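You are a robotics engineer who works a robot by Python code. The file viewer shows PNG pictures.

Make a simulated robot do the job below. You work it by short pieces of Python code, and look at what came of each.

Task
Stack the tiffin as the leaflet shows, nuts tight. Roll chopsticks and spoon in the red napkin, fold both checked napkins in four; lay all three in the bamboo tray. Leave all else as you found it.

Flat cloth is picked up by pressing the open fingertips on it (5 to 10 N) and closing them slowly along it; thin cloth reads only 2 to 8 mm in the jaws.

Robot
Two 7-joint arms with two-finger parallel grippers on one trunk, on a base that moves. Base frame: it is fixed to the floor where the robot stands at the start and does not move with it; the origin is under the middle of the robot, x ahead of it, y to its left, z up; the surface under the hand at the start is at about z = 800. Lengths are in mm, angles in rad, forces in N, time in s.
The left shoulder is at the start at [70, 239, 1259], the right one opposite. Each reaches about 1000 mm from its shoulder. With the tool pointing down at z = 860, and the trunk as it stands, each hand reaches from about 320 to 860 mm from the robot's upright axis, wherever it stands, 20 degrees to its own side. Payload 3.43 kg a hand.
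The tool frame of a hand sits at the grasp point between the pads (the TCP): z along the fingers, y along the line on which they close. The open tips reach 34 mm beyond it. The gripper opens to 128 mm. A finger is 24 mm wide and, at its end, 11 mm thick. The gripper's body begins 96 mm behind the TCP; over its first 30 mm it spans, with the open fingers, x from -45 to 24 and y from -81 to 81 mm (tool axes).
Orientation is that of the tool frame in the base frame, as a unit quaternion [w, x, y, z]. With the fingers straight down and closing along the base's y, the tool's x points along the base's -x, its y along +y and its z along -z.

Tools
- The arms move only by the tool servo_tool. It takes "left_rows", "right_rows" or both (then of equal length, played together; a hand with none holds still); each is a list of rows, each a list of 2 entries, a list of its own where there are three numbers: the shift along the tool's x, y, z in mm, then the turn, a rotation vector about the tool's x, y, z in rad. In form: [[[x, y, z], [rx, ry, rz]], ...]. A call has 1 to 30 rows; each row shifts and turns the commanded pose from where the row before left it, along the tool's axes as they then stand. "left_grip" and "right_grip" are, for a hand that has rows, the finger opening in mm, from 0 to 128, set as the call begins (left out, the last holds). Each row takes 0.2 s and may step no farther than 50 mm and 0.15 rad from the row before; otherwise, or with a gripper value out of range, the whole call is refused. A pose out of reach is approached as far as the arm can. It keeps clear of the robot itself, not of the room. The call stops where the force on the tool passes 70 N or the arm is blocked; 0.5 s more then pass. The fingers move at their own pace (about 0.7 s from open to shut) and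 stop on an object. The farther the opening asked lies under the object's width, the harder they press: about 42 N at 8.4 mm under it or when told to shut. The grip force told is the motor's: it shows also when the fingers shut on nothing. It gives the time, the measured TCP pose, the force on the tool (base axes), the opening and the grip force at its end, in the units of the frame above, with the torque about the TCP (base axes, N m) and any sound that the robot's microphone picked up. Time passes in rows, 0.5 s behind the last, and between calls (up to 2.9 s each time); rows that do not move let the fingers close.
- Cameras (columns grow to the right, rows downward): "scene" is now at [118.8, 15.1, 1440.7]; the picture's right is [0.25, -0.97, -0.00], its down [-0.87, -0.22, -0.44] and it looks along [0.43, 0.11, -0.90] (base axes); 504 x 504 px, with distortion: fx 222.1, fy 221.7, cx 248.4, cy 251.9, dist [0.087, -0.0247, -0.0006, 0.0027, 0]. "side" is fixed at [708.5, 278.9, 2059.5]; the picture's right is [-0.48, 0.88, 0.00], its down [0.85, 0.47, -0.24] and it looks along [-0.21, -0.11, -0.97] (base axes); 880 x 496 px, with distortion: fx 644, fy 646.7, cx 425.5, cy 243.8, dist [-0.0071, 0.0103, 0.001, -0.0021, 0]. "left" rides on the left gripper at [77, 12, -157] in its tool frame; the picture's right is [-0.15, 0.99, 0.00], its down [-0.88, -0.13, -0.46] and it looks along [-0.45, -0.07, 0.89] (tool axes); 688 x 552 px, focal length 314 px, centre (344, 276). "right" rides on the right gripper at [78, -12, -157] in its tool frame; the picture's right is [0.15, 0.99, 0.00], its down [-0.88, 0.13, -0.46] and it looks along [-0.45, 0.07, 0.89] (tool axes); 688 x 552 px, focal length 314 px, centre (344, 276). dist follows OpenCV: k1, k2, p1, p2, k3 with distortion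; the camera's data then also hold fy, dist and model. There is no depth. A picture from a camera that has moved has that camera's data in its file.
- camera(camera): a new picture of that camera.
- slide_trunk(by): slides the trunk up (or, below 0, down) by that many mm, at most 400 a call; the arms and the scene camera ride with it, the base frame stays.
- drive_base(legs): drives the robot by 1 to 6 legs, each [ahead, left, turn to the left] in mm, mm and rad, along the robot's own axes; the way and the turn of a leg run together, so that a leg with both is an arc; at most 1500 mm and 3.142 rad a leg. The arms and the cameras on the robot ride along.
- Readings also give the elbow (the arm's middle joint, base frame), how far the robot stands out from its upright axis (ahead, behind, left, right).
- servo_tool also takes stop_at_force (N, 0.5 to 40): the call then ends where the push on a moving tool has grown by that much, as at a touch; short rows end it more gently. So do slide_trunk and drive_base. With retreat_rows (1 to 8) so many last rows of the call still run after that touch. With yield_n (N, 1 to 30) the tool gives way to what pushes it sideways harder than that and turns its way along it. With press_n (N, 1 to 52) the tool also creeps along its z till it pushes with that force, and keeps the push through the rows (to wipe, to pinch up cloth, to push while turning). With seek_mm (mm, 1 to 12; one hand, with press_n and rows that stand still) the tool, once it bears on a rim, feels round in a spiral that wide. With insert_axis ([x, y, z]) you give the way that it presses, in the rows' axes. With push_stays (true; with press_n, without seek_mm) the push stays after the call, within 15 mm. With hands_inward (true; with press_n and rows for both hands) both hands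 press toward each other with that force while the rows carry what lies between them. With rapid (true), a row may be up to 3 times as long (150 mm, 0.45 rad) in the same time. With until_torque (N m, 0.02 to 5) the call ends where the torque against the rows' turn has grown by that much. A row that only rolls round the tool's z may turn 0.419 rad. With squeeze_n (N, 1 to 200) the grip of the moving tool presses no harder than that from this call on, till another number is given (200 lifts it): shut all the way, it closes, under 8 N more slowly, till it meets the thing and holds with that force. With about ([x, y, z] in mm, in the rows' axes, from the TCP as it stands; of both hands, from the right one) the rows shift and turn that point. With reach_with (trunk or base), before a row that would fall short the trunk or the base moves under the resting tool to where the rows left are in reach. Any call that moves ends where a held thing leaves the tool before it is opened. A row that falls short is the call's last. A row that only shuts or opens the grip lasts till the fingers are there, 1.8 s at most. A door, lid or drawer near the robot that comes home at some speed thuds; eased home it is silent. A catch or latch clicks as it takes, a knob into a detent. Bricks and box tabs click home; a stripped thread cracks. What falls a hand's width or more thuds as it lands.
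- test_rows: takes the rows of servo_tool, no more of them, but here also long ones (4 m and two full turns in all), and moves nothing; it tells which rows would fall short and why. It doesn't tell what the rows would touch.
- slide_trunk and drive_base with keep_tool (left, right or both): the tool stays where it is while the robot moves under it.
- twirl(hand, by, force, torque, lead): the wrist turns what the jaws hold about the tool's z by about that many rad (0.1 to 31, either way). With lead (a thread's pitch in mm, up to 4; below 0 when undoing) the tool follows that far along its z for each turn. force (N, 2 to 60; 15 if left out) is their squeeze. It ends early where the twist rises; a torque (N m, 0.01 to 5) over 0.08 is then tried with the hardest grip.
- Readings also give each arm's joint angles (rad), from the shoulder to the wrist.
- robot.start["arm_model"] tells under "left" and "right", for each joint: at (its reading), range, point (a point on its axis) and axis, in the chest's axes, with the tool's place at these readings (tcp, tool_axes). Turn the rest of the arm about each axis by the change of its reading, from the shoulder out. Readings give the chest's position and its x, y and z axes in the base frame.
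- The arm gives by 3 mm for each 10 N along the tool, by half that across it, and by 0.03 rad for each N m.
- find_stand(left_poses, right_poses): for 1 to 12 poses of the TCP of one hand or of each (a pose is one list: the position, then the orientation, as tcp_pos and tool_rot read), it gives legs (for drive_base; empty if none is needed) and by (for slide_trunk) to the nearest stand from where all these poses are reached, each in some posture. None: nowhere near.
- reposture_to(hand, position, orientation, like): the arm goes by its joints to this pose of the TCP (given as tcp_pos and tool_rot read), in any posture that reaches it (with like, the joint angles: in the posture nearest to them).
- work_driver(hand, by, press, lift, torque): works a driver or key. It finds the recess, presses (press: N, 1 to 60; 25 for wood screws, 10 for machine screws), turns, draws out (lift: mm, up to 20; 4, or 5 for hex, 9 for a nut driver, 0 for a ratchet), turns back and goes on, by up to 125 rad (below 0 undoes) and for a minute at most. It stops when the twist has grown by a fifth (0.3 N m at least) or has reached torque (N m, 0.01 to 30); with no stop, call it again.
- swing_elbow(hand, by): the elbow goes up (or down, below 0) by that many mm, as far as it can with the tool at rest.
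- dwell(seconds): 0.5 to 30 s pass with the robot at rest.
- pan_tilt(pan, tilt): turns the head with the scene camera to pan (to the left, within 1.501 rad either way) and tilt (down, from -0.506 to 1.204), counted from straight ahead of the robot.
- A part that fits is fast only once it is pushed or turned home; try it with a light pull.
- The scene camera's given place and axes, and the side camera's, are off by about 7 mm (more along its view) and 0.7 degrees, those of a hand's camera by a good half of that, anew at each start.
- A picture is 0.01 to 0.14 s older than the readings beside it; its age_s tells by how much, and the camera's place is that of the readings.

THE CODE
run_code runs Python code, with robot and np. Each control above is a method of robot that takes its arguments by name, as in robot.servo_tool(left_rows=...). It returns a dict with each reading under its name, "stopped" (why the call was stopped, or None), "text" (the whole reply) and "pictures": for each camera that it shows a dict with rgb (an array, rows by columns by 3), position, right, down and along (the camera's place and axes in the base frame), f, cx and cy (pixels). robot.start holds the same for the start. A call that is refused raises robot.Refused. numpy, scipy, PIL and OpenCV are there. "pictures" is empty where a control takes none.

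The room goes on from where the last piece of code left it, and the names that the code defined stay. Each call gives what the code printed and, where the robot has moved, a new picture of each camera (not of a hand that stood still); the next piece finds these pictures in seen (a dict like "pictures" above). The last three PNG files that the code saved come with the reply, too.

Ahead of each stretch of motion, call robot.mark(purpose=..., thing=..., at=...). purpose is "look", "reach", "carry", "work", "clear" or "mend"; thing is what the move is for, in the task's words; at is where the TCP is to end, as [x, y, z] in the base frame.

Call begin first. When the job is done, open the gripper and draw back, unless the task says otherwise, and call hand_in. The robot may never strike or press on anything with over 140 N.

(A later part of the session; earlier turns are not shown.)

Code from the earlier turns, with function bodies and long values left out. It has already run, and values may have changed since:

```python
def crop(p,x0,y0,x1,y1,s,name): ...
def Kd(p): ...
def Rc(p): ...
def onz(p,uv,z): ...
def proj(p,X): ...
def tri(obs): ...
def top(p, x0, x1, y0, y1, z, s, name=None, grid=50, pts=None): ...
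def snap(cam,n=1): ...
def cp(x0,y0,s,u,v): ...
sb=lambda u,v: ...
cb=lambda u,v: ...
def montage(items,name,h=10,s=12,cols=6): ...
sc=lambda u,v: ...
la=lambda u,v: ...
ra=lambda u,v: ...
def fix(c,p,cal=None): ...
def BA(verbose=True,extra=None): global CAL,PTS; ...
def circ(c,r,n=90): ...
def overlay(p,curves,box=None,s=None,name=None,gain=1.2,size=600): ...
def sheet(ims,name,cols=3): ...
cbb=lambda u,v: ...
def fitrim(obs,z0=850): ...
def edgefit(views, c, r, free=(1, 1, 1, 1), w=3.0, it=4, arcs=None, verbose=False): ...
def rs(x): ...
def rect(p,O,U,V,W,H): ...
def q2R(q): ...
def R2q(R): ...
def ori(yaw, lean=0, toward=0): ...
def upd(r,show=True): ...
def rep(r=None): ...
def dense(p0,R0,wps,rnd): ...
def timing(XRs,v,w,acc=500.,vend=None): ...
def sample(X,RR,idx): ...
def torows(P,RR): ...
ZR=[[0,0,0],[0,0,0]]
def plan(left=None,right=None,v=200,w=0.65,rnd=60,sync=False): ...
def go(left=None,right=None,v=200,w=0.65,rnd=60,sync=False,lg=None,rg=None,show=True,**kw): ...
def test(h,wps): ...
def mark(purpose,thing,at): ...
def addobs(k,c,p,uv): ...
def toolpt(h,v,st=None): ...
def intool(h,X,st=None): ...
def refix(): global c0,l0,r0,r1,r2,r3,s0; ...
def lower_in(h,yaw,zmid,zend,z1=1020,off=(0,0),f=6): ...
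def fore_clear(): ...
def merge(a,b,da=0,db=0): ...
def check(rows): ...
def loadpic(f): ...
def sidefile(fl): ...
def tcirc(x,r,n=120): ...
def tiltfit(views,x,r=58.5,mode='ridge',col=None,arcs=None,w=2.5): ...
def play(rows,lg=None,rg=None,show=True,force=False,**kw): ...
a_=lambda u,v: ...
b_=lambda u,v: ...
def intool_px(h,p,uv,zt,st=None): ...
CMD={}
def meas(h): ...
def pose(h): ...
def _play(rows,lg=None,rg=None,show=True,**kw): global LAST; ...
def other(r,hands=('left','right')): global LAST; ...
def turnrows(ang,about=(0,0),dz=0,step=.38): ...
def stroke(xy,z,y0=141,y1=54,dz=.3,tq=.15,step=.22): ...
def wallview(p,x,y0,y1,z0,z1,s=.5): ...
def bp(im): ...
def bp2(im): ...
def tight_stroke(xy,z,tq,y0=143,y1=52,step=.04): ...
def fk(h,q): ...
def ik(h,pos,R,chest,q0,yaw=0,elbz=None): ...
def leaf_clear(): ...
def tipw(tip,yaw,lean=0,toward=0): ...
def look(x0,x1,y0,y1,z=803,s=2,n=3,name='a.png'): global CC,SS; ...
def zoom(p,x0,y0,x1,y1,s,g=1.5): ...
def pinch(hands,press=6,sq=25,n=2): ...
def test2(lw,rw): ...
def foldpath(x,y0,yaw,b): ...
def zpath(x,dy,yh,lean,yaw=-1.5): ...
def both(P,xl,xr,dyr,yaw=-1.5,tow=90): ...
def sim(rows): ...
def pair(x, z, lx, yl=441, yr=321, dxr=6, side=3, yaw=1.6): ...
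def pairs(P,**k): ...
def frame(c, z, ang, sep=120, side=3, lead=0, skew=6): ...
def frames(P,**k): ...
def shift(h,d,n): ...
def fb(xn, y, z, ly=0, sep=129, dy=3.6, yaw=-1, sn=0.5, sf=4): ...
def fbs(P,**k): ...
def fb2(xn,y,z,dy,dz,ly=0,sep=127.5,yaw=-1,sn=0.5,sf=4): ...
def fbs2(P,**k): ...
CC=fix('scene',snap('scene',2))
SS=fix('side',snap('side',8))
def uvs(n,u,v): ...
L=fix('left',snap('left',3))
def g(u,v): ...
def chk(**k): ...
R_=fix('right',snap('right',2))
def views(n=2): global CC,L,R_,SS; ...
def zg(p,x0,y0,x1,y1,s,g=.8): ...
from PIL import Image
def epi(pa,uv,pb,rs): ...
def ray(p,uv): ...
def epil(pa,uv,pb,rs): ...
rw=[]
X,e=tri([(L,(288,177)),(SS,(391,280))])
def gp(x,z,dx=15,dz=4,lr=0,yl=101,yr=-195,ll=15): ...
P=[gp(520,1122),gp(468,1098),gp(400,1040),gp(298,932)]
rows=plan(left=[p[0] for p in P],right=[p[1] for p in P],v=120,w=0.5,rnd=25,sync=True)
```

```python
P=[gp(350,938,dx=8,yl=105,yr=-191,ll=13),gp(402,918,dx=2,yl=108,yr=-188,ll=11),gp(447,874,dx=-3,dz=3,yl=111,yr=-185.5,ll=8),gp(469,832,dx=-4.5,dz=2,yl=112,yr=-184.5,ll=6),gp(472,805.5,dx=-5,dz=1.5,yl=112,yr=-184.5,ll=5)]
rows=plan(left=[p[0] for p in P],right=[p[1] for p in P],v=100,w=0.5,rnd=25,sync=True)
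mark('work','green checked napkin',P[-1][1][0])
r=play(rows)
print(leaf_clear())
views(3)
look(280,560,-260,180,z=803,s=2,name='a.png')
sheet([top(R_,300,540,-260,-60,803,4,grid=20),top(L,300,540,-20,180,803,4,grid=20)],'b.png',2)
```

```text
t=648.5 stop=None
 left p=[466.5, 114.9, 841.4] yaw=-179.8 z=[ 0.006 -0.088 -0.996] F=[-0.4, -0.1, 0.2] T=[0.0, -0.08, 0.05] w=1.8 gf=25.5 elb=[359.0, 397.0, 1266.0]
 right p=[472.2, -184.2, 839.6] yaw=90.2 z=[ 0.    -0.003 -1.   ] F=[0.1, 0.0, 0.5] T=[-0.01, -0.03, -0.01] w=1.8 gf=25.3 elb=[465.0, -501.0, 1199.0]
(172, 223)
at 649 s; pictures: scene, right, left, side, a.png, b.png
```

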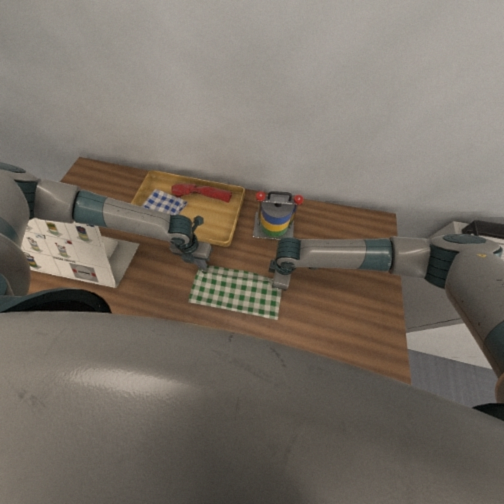

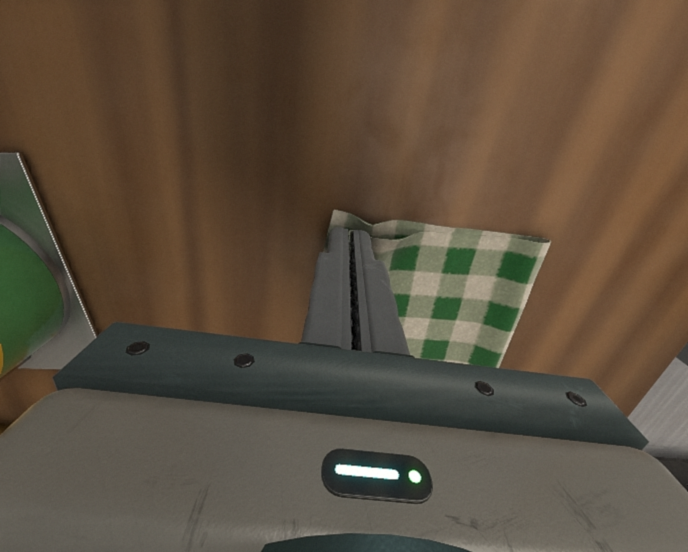

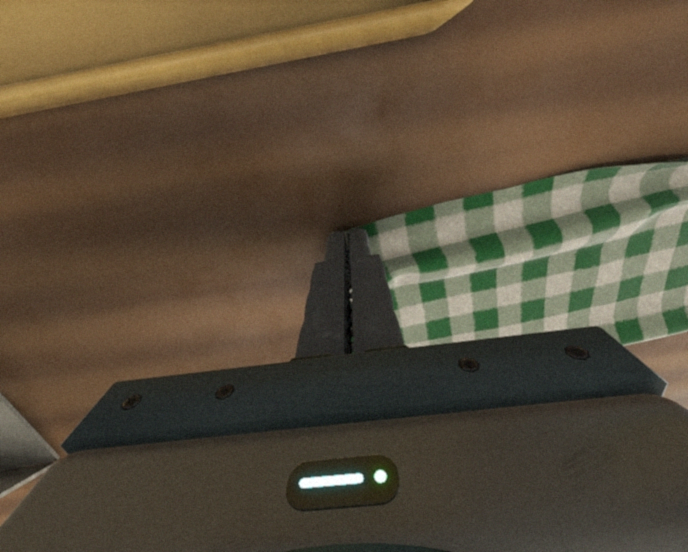

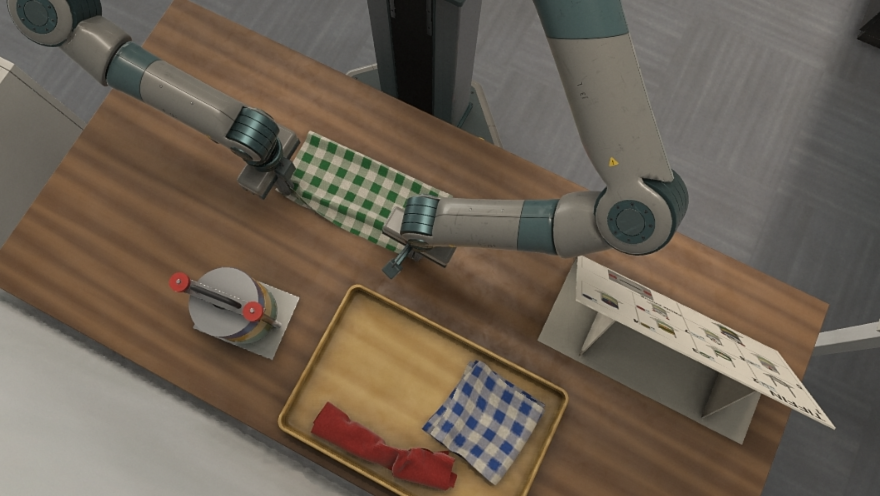

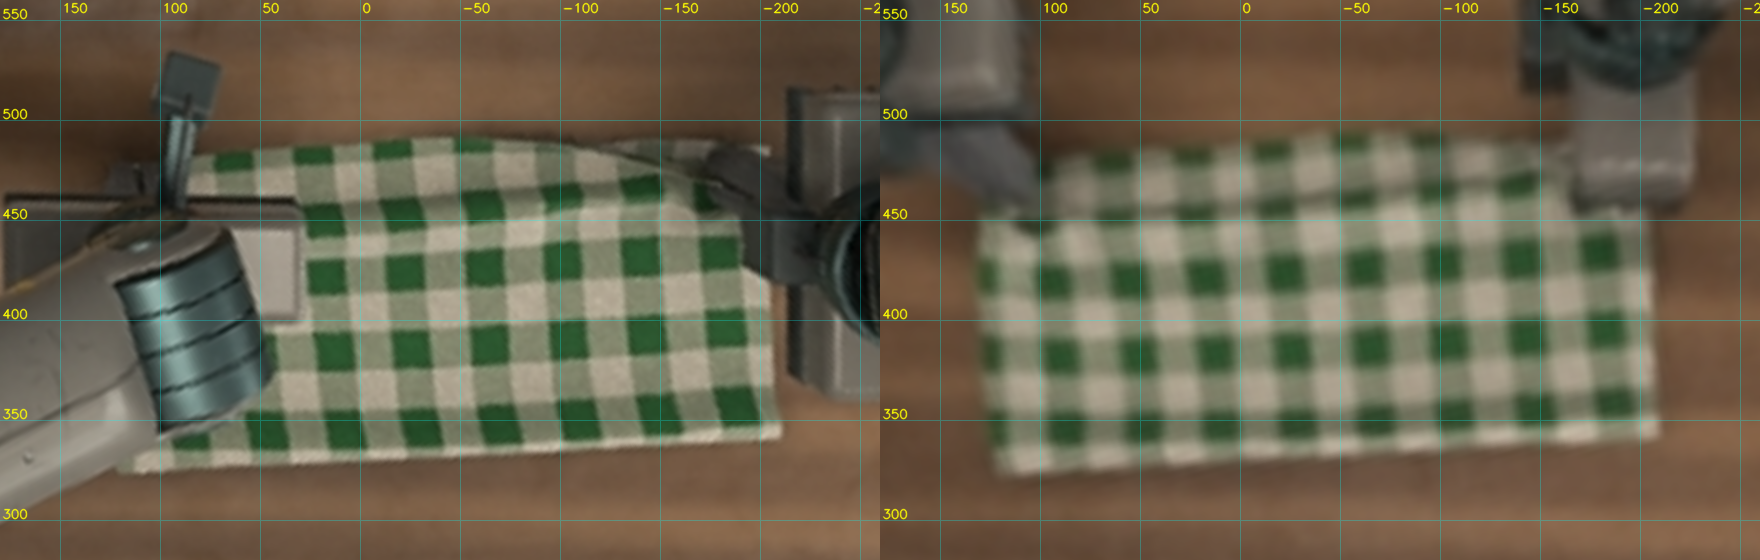

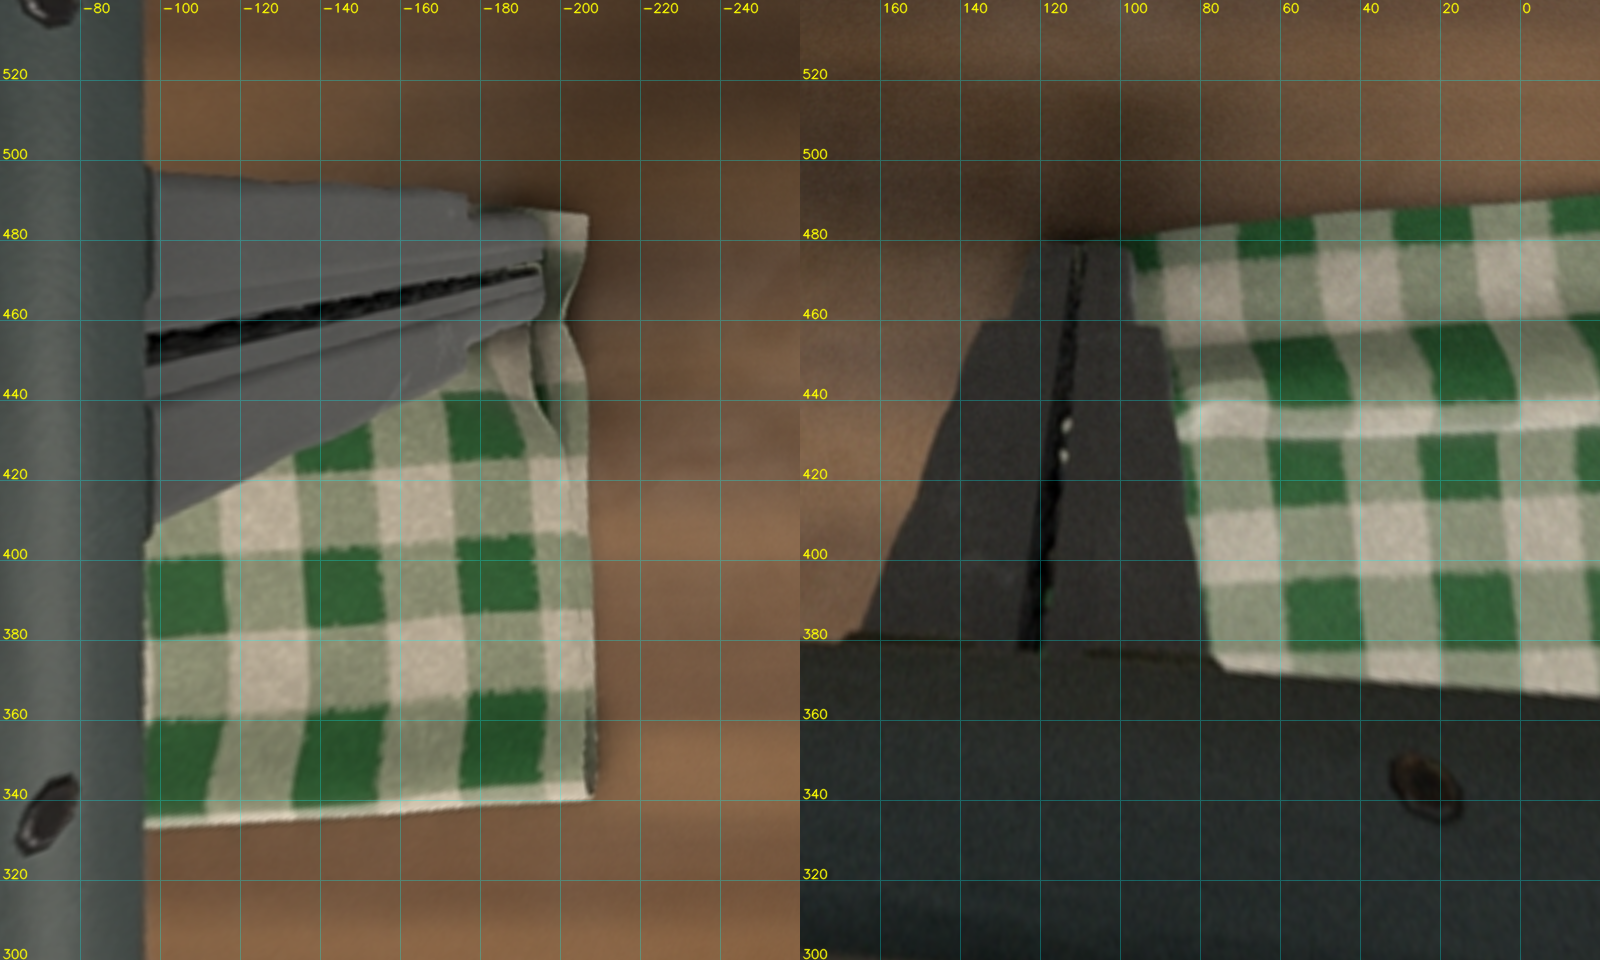

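```python
p=gp(479,806,dx=-5,dz=1.5,yl=112,yr=-184.5,ll=5)
mark('work','green checked napkin',p[1][0])
r=go(left=[p[0]],right=[p[1]],v=30,sync=True,show=False)
mark('clear','green checked napkin',p[1][0]+[0,0,45])
up={h:[ZR]+shift(h,[0,0,8],1)+shift(h,[0,0,18],1) for h in('left','right')}
r=play(up,lg=20,rg=20,show=False)
lw=[tipw((474,108,862),-180,4,-90),tipw((481,-60,870),-179,2,180),tipw((481,-172,850),-178.5,1.5,180)]
rw=[tipw((474,-184,860),88),tipw((390,-178,868),30),tipw((355,-175,850),1.5)]
mark('reach','green checked napkin',lw[-1][0])
r=go(left=lw,right=rw,v=160,w=0.65,rnd=25,sync=True,lg=42,rg=42)
views(3)
look(280,560,-260,180,z=803,s=2,name='a.png')
sheet([top(R_,320,520,-250,-60,803,4.5,grid=20),top(L,320,520,-250,-60,803,4.5,grid=20)],'b.png',2)
```

```text
t=655.2 stop=None
 left p=[483.2, -172.2, 883.2] yaw=-178.5 z=[-0.028  0.002 -1.   ] F=[-0.5, 0.5, -0.2] T=[-0.09, -0.09, 0.02] w=41.8 gf=0.0 elb=[479.0, 154.0, 1210.0]
 right p=[354.8, -176.3, 883.9] yaw=1.3 z=[ 0.004  0.006 -1.   ] F=[0.4, 0.0, 0.3] T=[0.0, 0.05, -0.01] w=41.8 gf=0.1 elb=[355.0, -515.0, 1102.0]
at 655 s; pictures: scene, right, left, side, a.png, b.png
```

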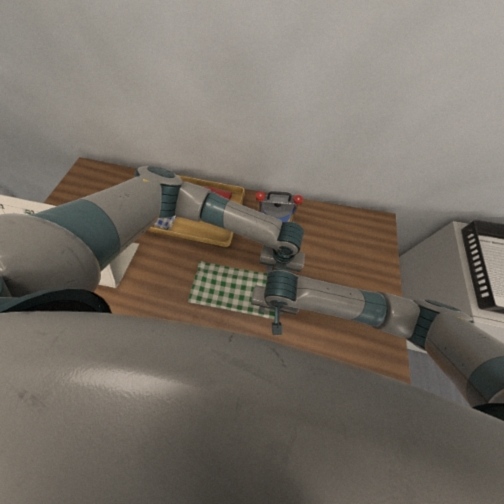

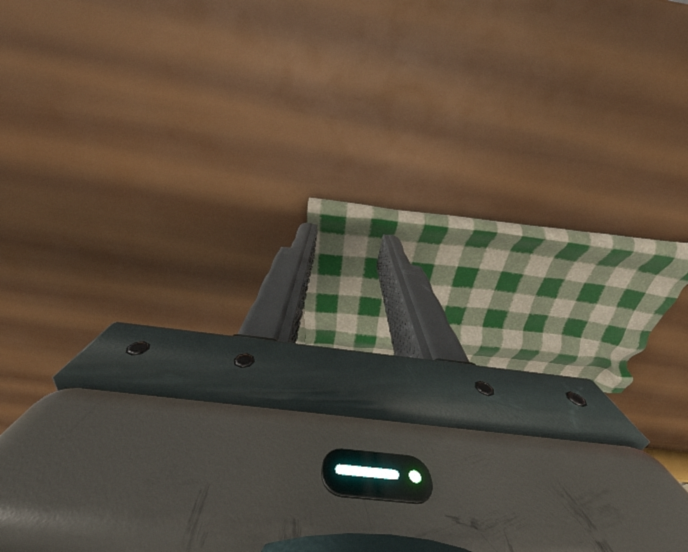

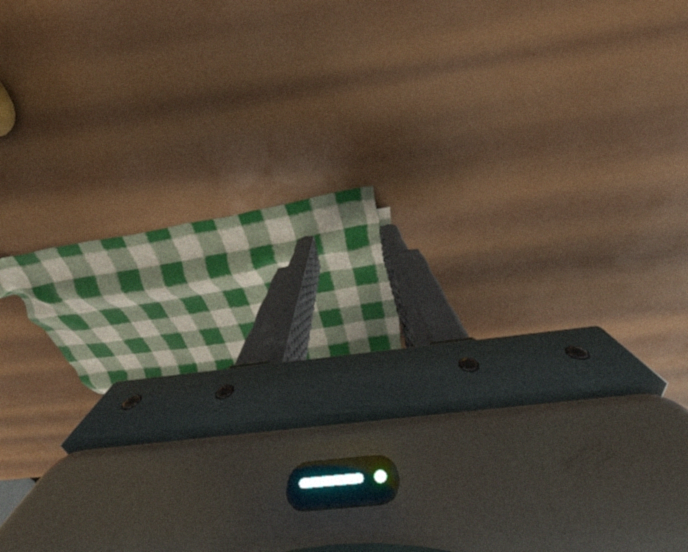

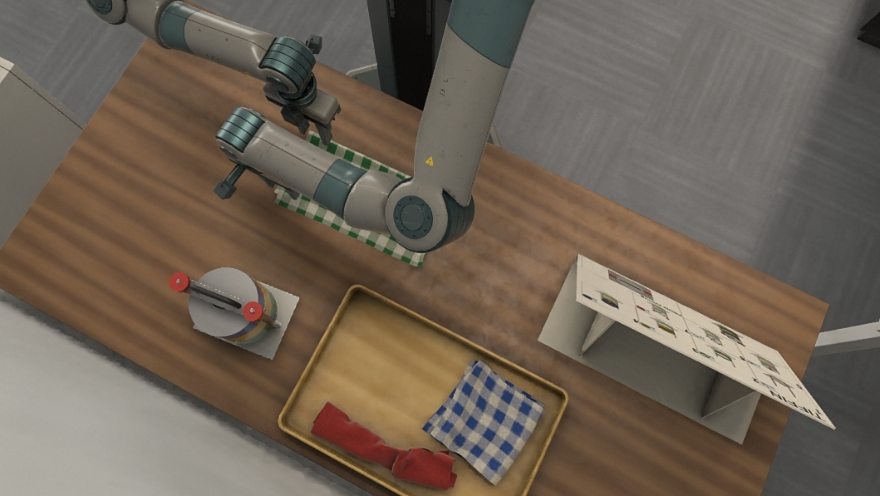

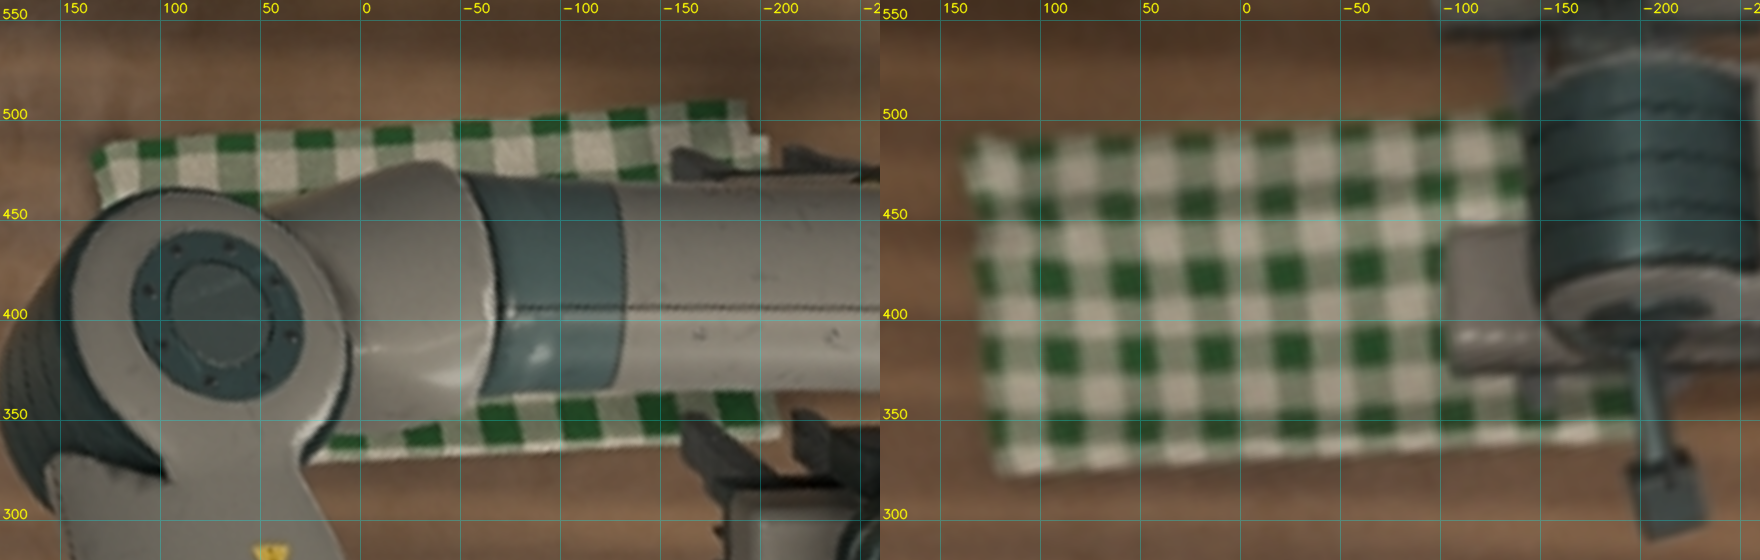

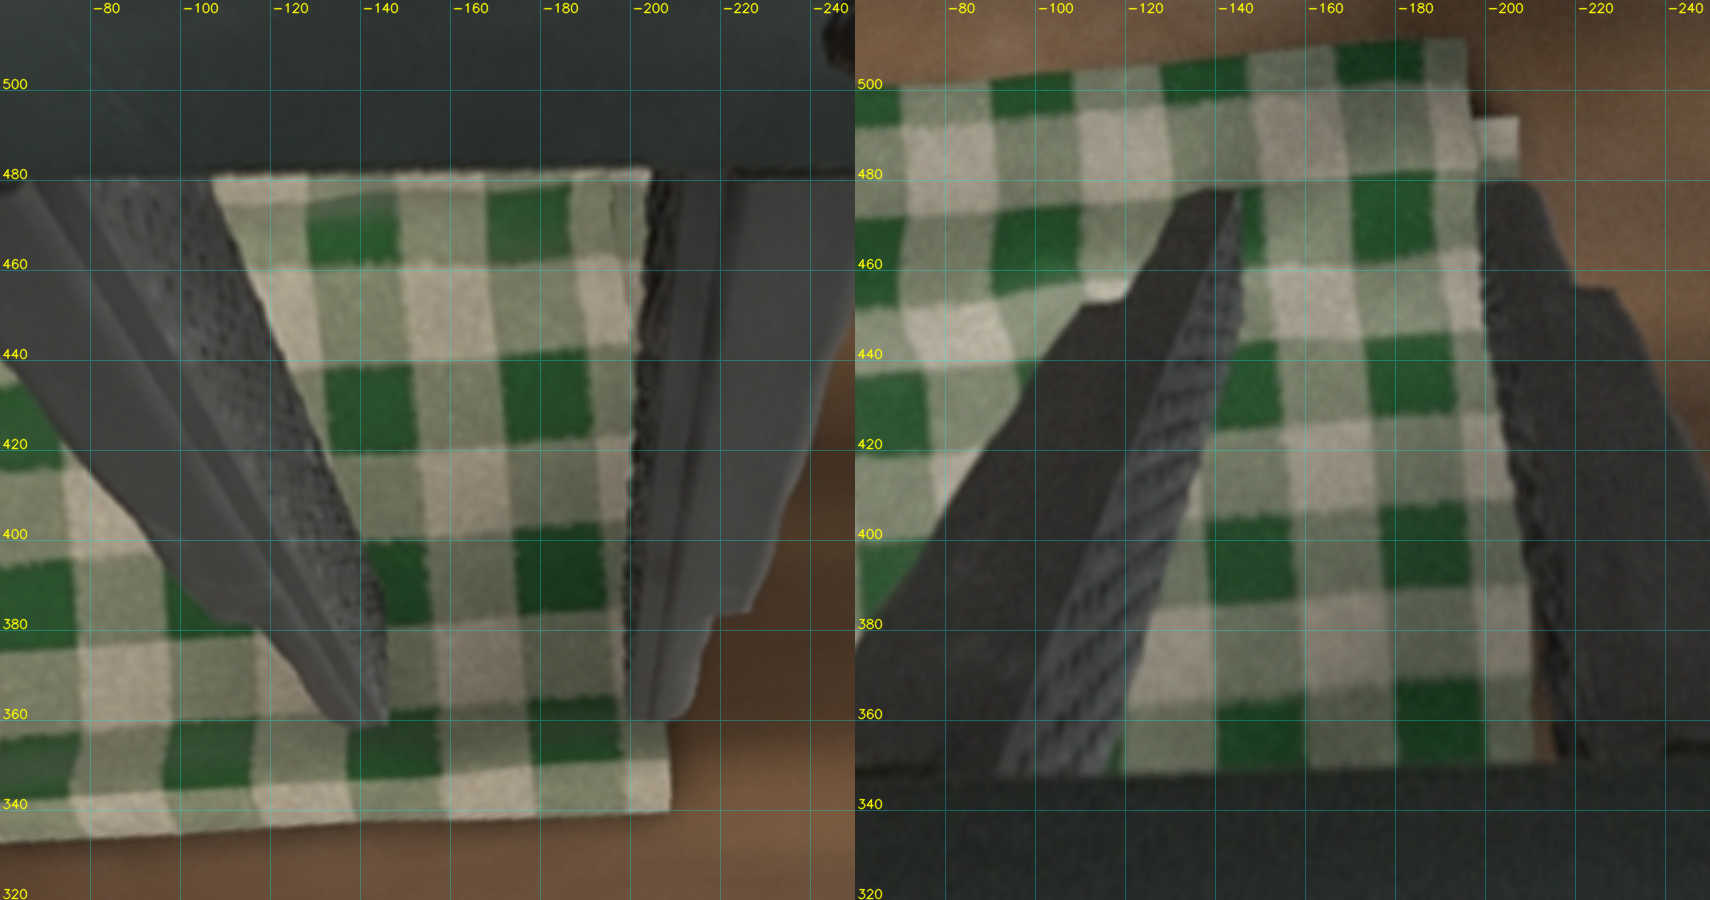

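```python
lw=[tipw((481,-179.3,825),-178.5,1.3,105),tipw((481,-179.3,803.3),-178.5,1.3,105)]
rw=[tipw((355,-180.3,825),1.5),tipw((355,-180.3,804),1.5)]
mark('reach','green checked napkin',lw[-1][0])
r=go(left=lw,right=rw,v=60,w=0.4,rnd=10,sync=True)
print('L out face',toolpt('left',(0,20.9,34)).round(1),toolpt('left',(0,-20.9,34)).round(1))
L=fix('left',snap('left',3));R_=fix('right',snap('right',3))
sheet([top(R_,320,420,-230,-130,802.5,8,grid=10),top(L,430,530,-230,-130,802,8,grid=10)],'b.png',2)
```

```text
t=657.3 stop=None
 left p=[481.0, -180.2, 836.9] yaw=-178.5 z=[-0.006  0.024 -1.   ] F=[-0.1, 0.4, -0.3] T=[-0.07, -0.03, 0.03] w=41.8 gf=0.0 elb=[466.0, 133.0, 1187.0]
 right p=[355.0, -180.6, 837.9] yaw=1.3 z=[ 0.004  0.006 -1.   ] F=[0.1, -0.1, 0.2] T=[0.02, -0.01, 0.0] w=41.8 gf=0.2 elb=[344.0, -519.0, 1096.0]
L out face [ 481.3 -200.3  802.4] [ 480.2 -158.5  803.4]
at 657 s; pictures: scene, right, left, side, b.png
```

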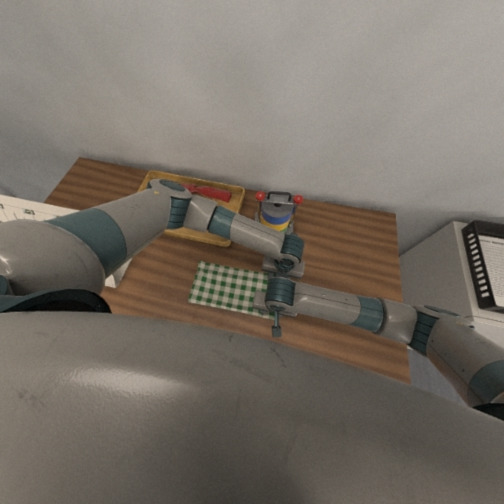

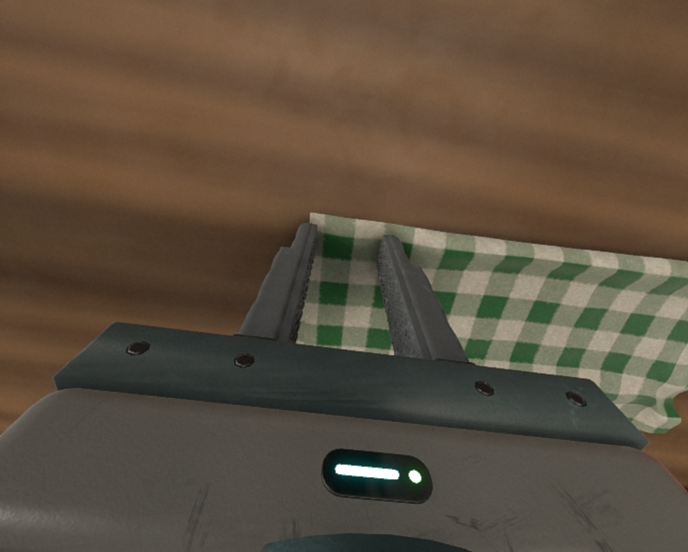

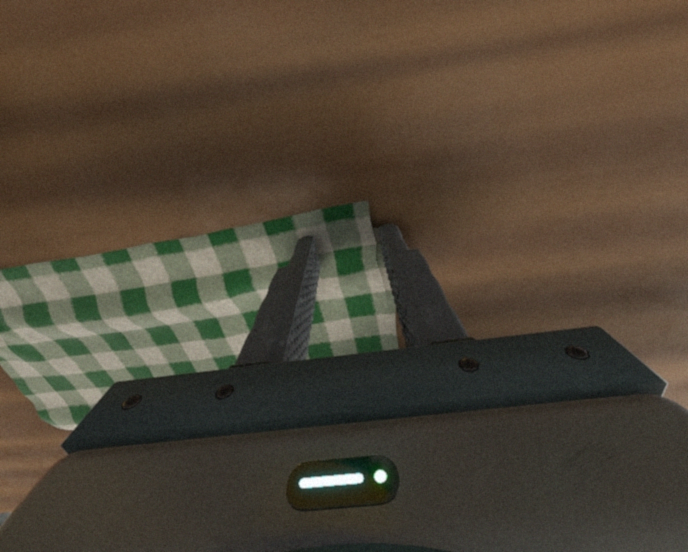

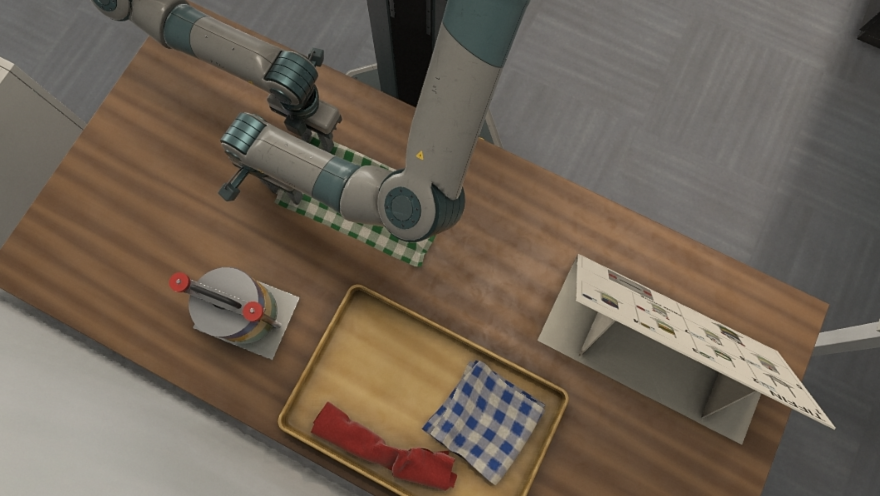

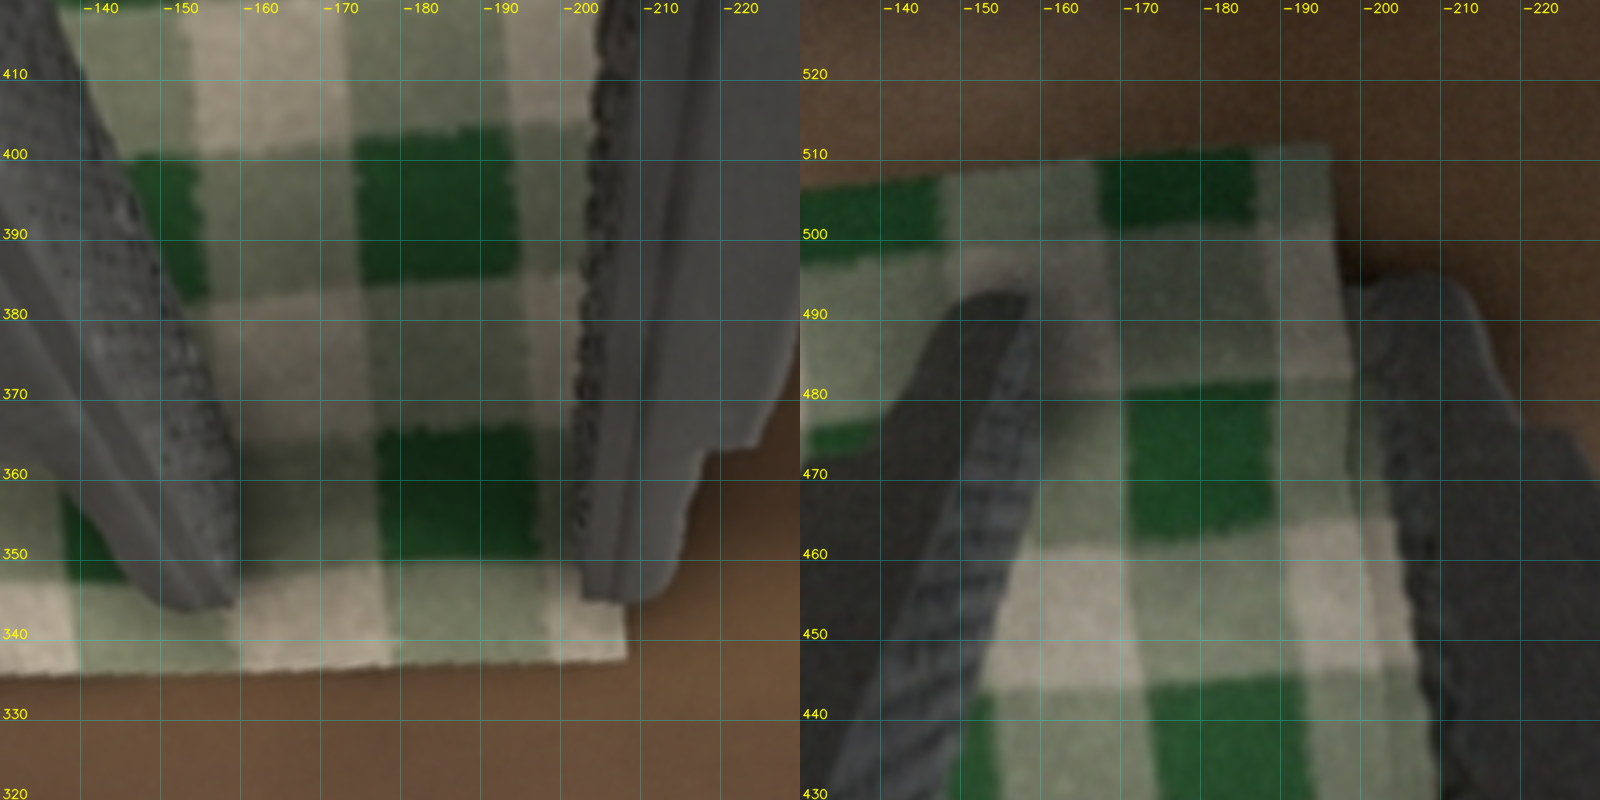

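```python
mark('work','green checked napkin',pose('left')[0])
r=pinch(('left','right'),press=8)
L=fix('left',snap('left',3));R_=fix('right',snap('right',3))
sheet([zg(R_,260,170,440,350,5),zg(L,260,170,440,350,5)],'b.png',2)
```

```text
t=661.7 stop=None
 left p=[481.8, -180.5, 835.6] yaw=-178.5 z=[-0.006  0.024 -1.   ] F=[-1.3, 0.6, 8.4] T=[0.02, -0.14, 0.01] w=2.2 gf=13.2 elb=[466.0, 132.0, 1186.0]
 right p=[356.2, -178.5, 836.0] yaw=1.1 z=[ 0.002 -0.004 -1.   ] F=[1.3, -0.6, 9.1] T=[-0.06, 0.01, 0.0] w=1.8 gf=41.7 elb=[345.0, -515.0, 1094.0]
at 662 s; pictures: scene, right, left, side, b.png
```

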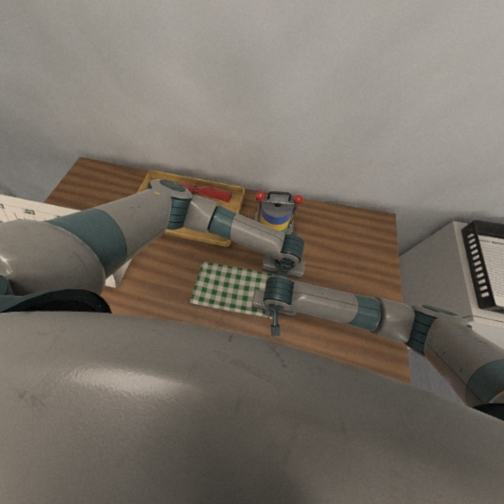

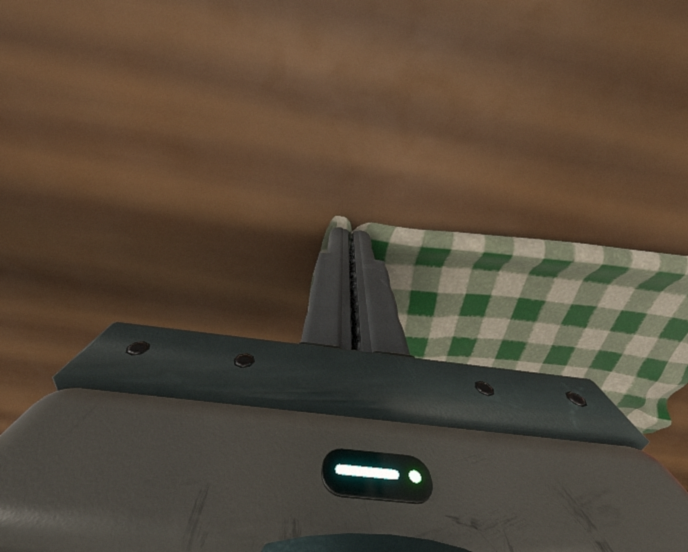

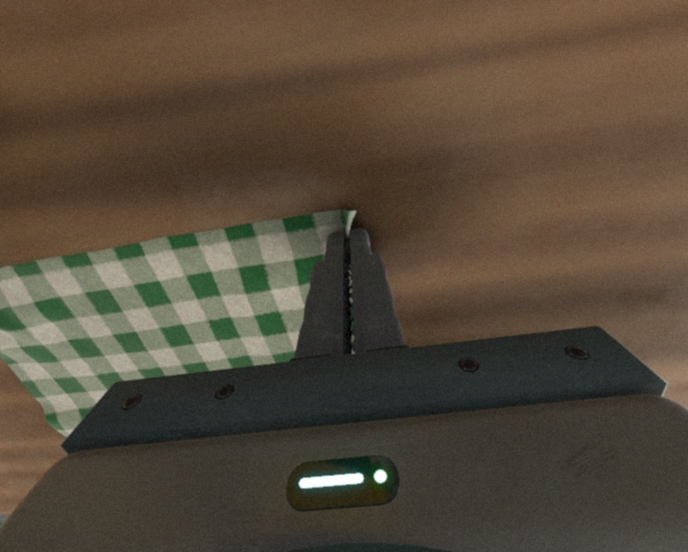

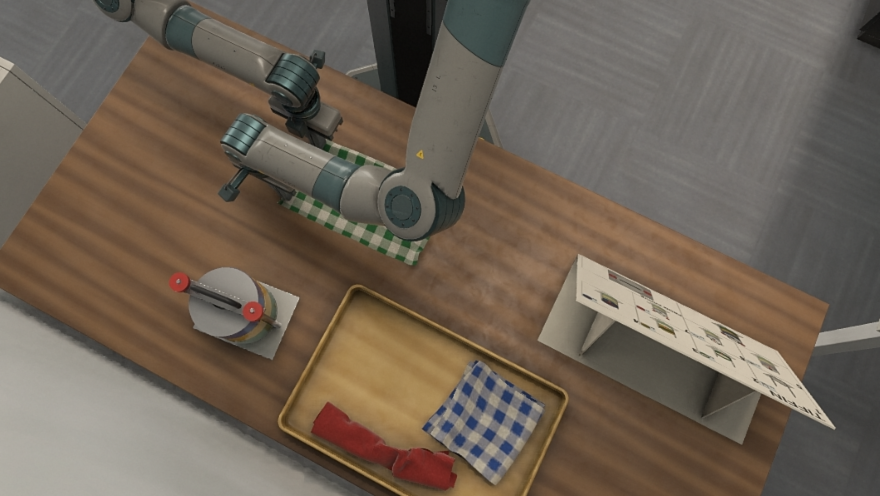

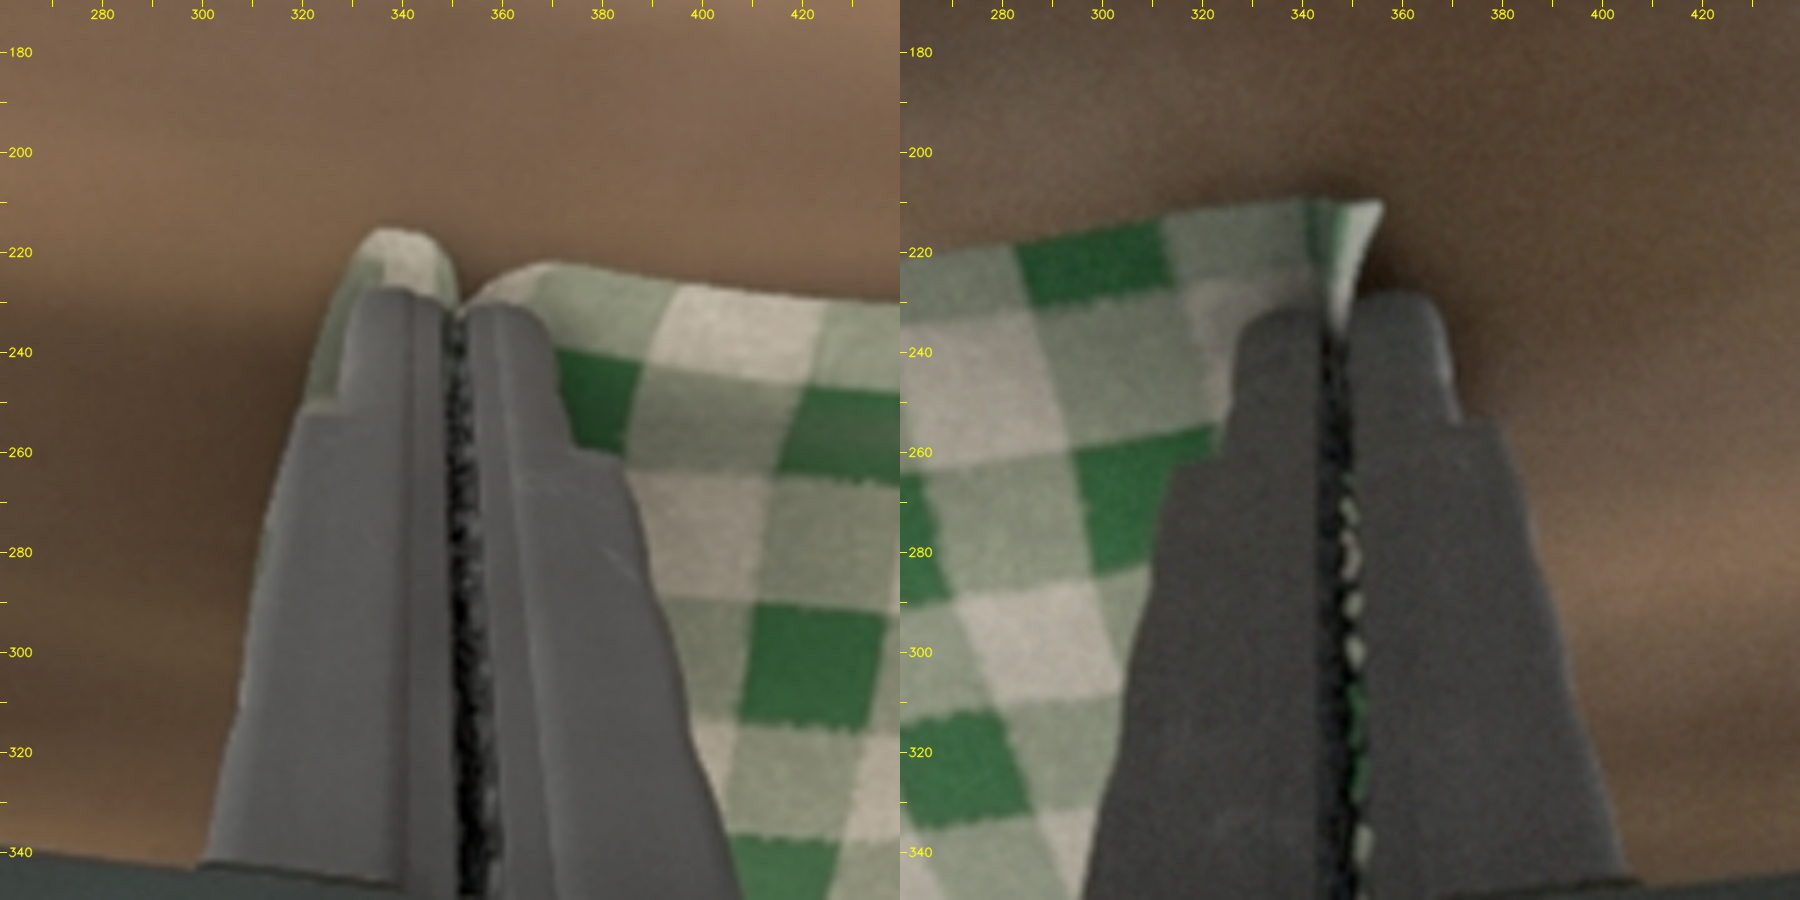

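```python
for h in('left','right'):CMD.pop(h,None)
lw=[tipw((481.5,-178,820),-178.5,1.3,105),tipw((481.5,-168,850),-178.5,1.3,150)]
rw=[tipw((356.2,-177,820),1.3),tipw((356.2,-167,850),1.3)]
mark('carry','green checked napkin',lw[-1][0])
r=go(left=lw,right=rw,v=60,w=0.4,rnd=10,sync=True,lg=0,rg=0,squeeze_n=25)
views(3)
sheet([zg(R_,260,150,440,350,5),zg(L,260,150,440,350,5)],'b.png',2)
sheet([zg(SS,255,130,375,240,9)],'a.png',1)
```

```text
t=663.1 stop=None
 left p=[481.6, -167.4, 880.7] yaw=-178.6 z=[-0.018  0.012 -1.   ] F=[-0.1, 0.2, -1.1] T=[-0.02, -0.01, 0.01] w=2.0 gf=25.5 elb=[477.0, 156.0, 1208.0]
 right p=[355.8, -168.3, 881.0] yaw=1.7 z=[-0.     0.006 -1.   ] F=[0.0, -1.1, 0.2] T=[0.2, -0.04, -0.02] w=2.0 gf=25.3 elb=[356.0, -507.0, 1099.0]
at 663 s; pictures: scene, right, left, side, b.png, a.png
```

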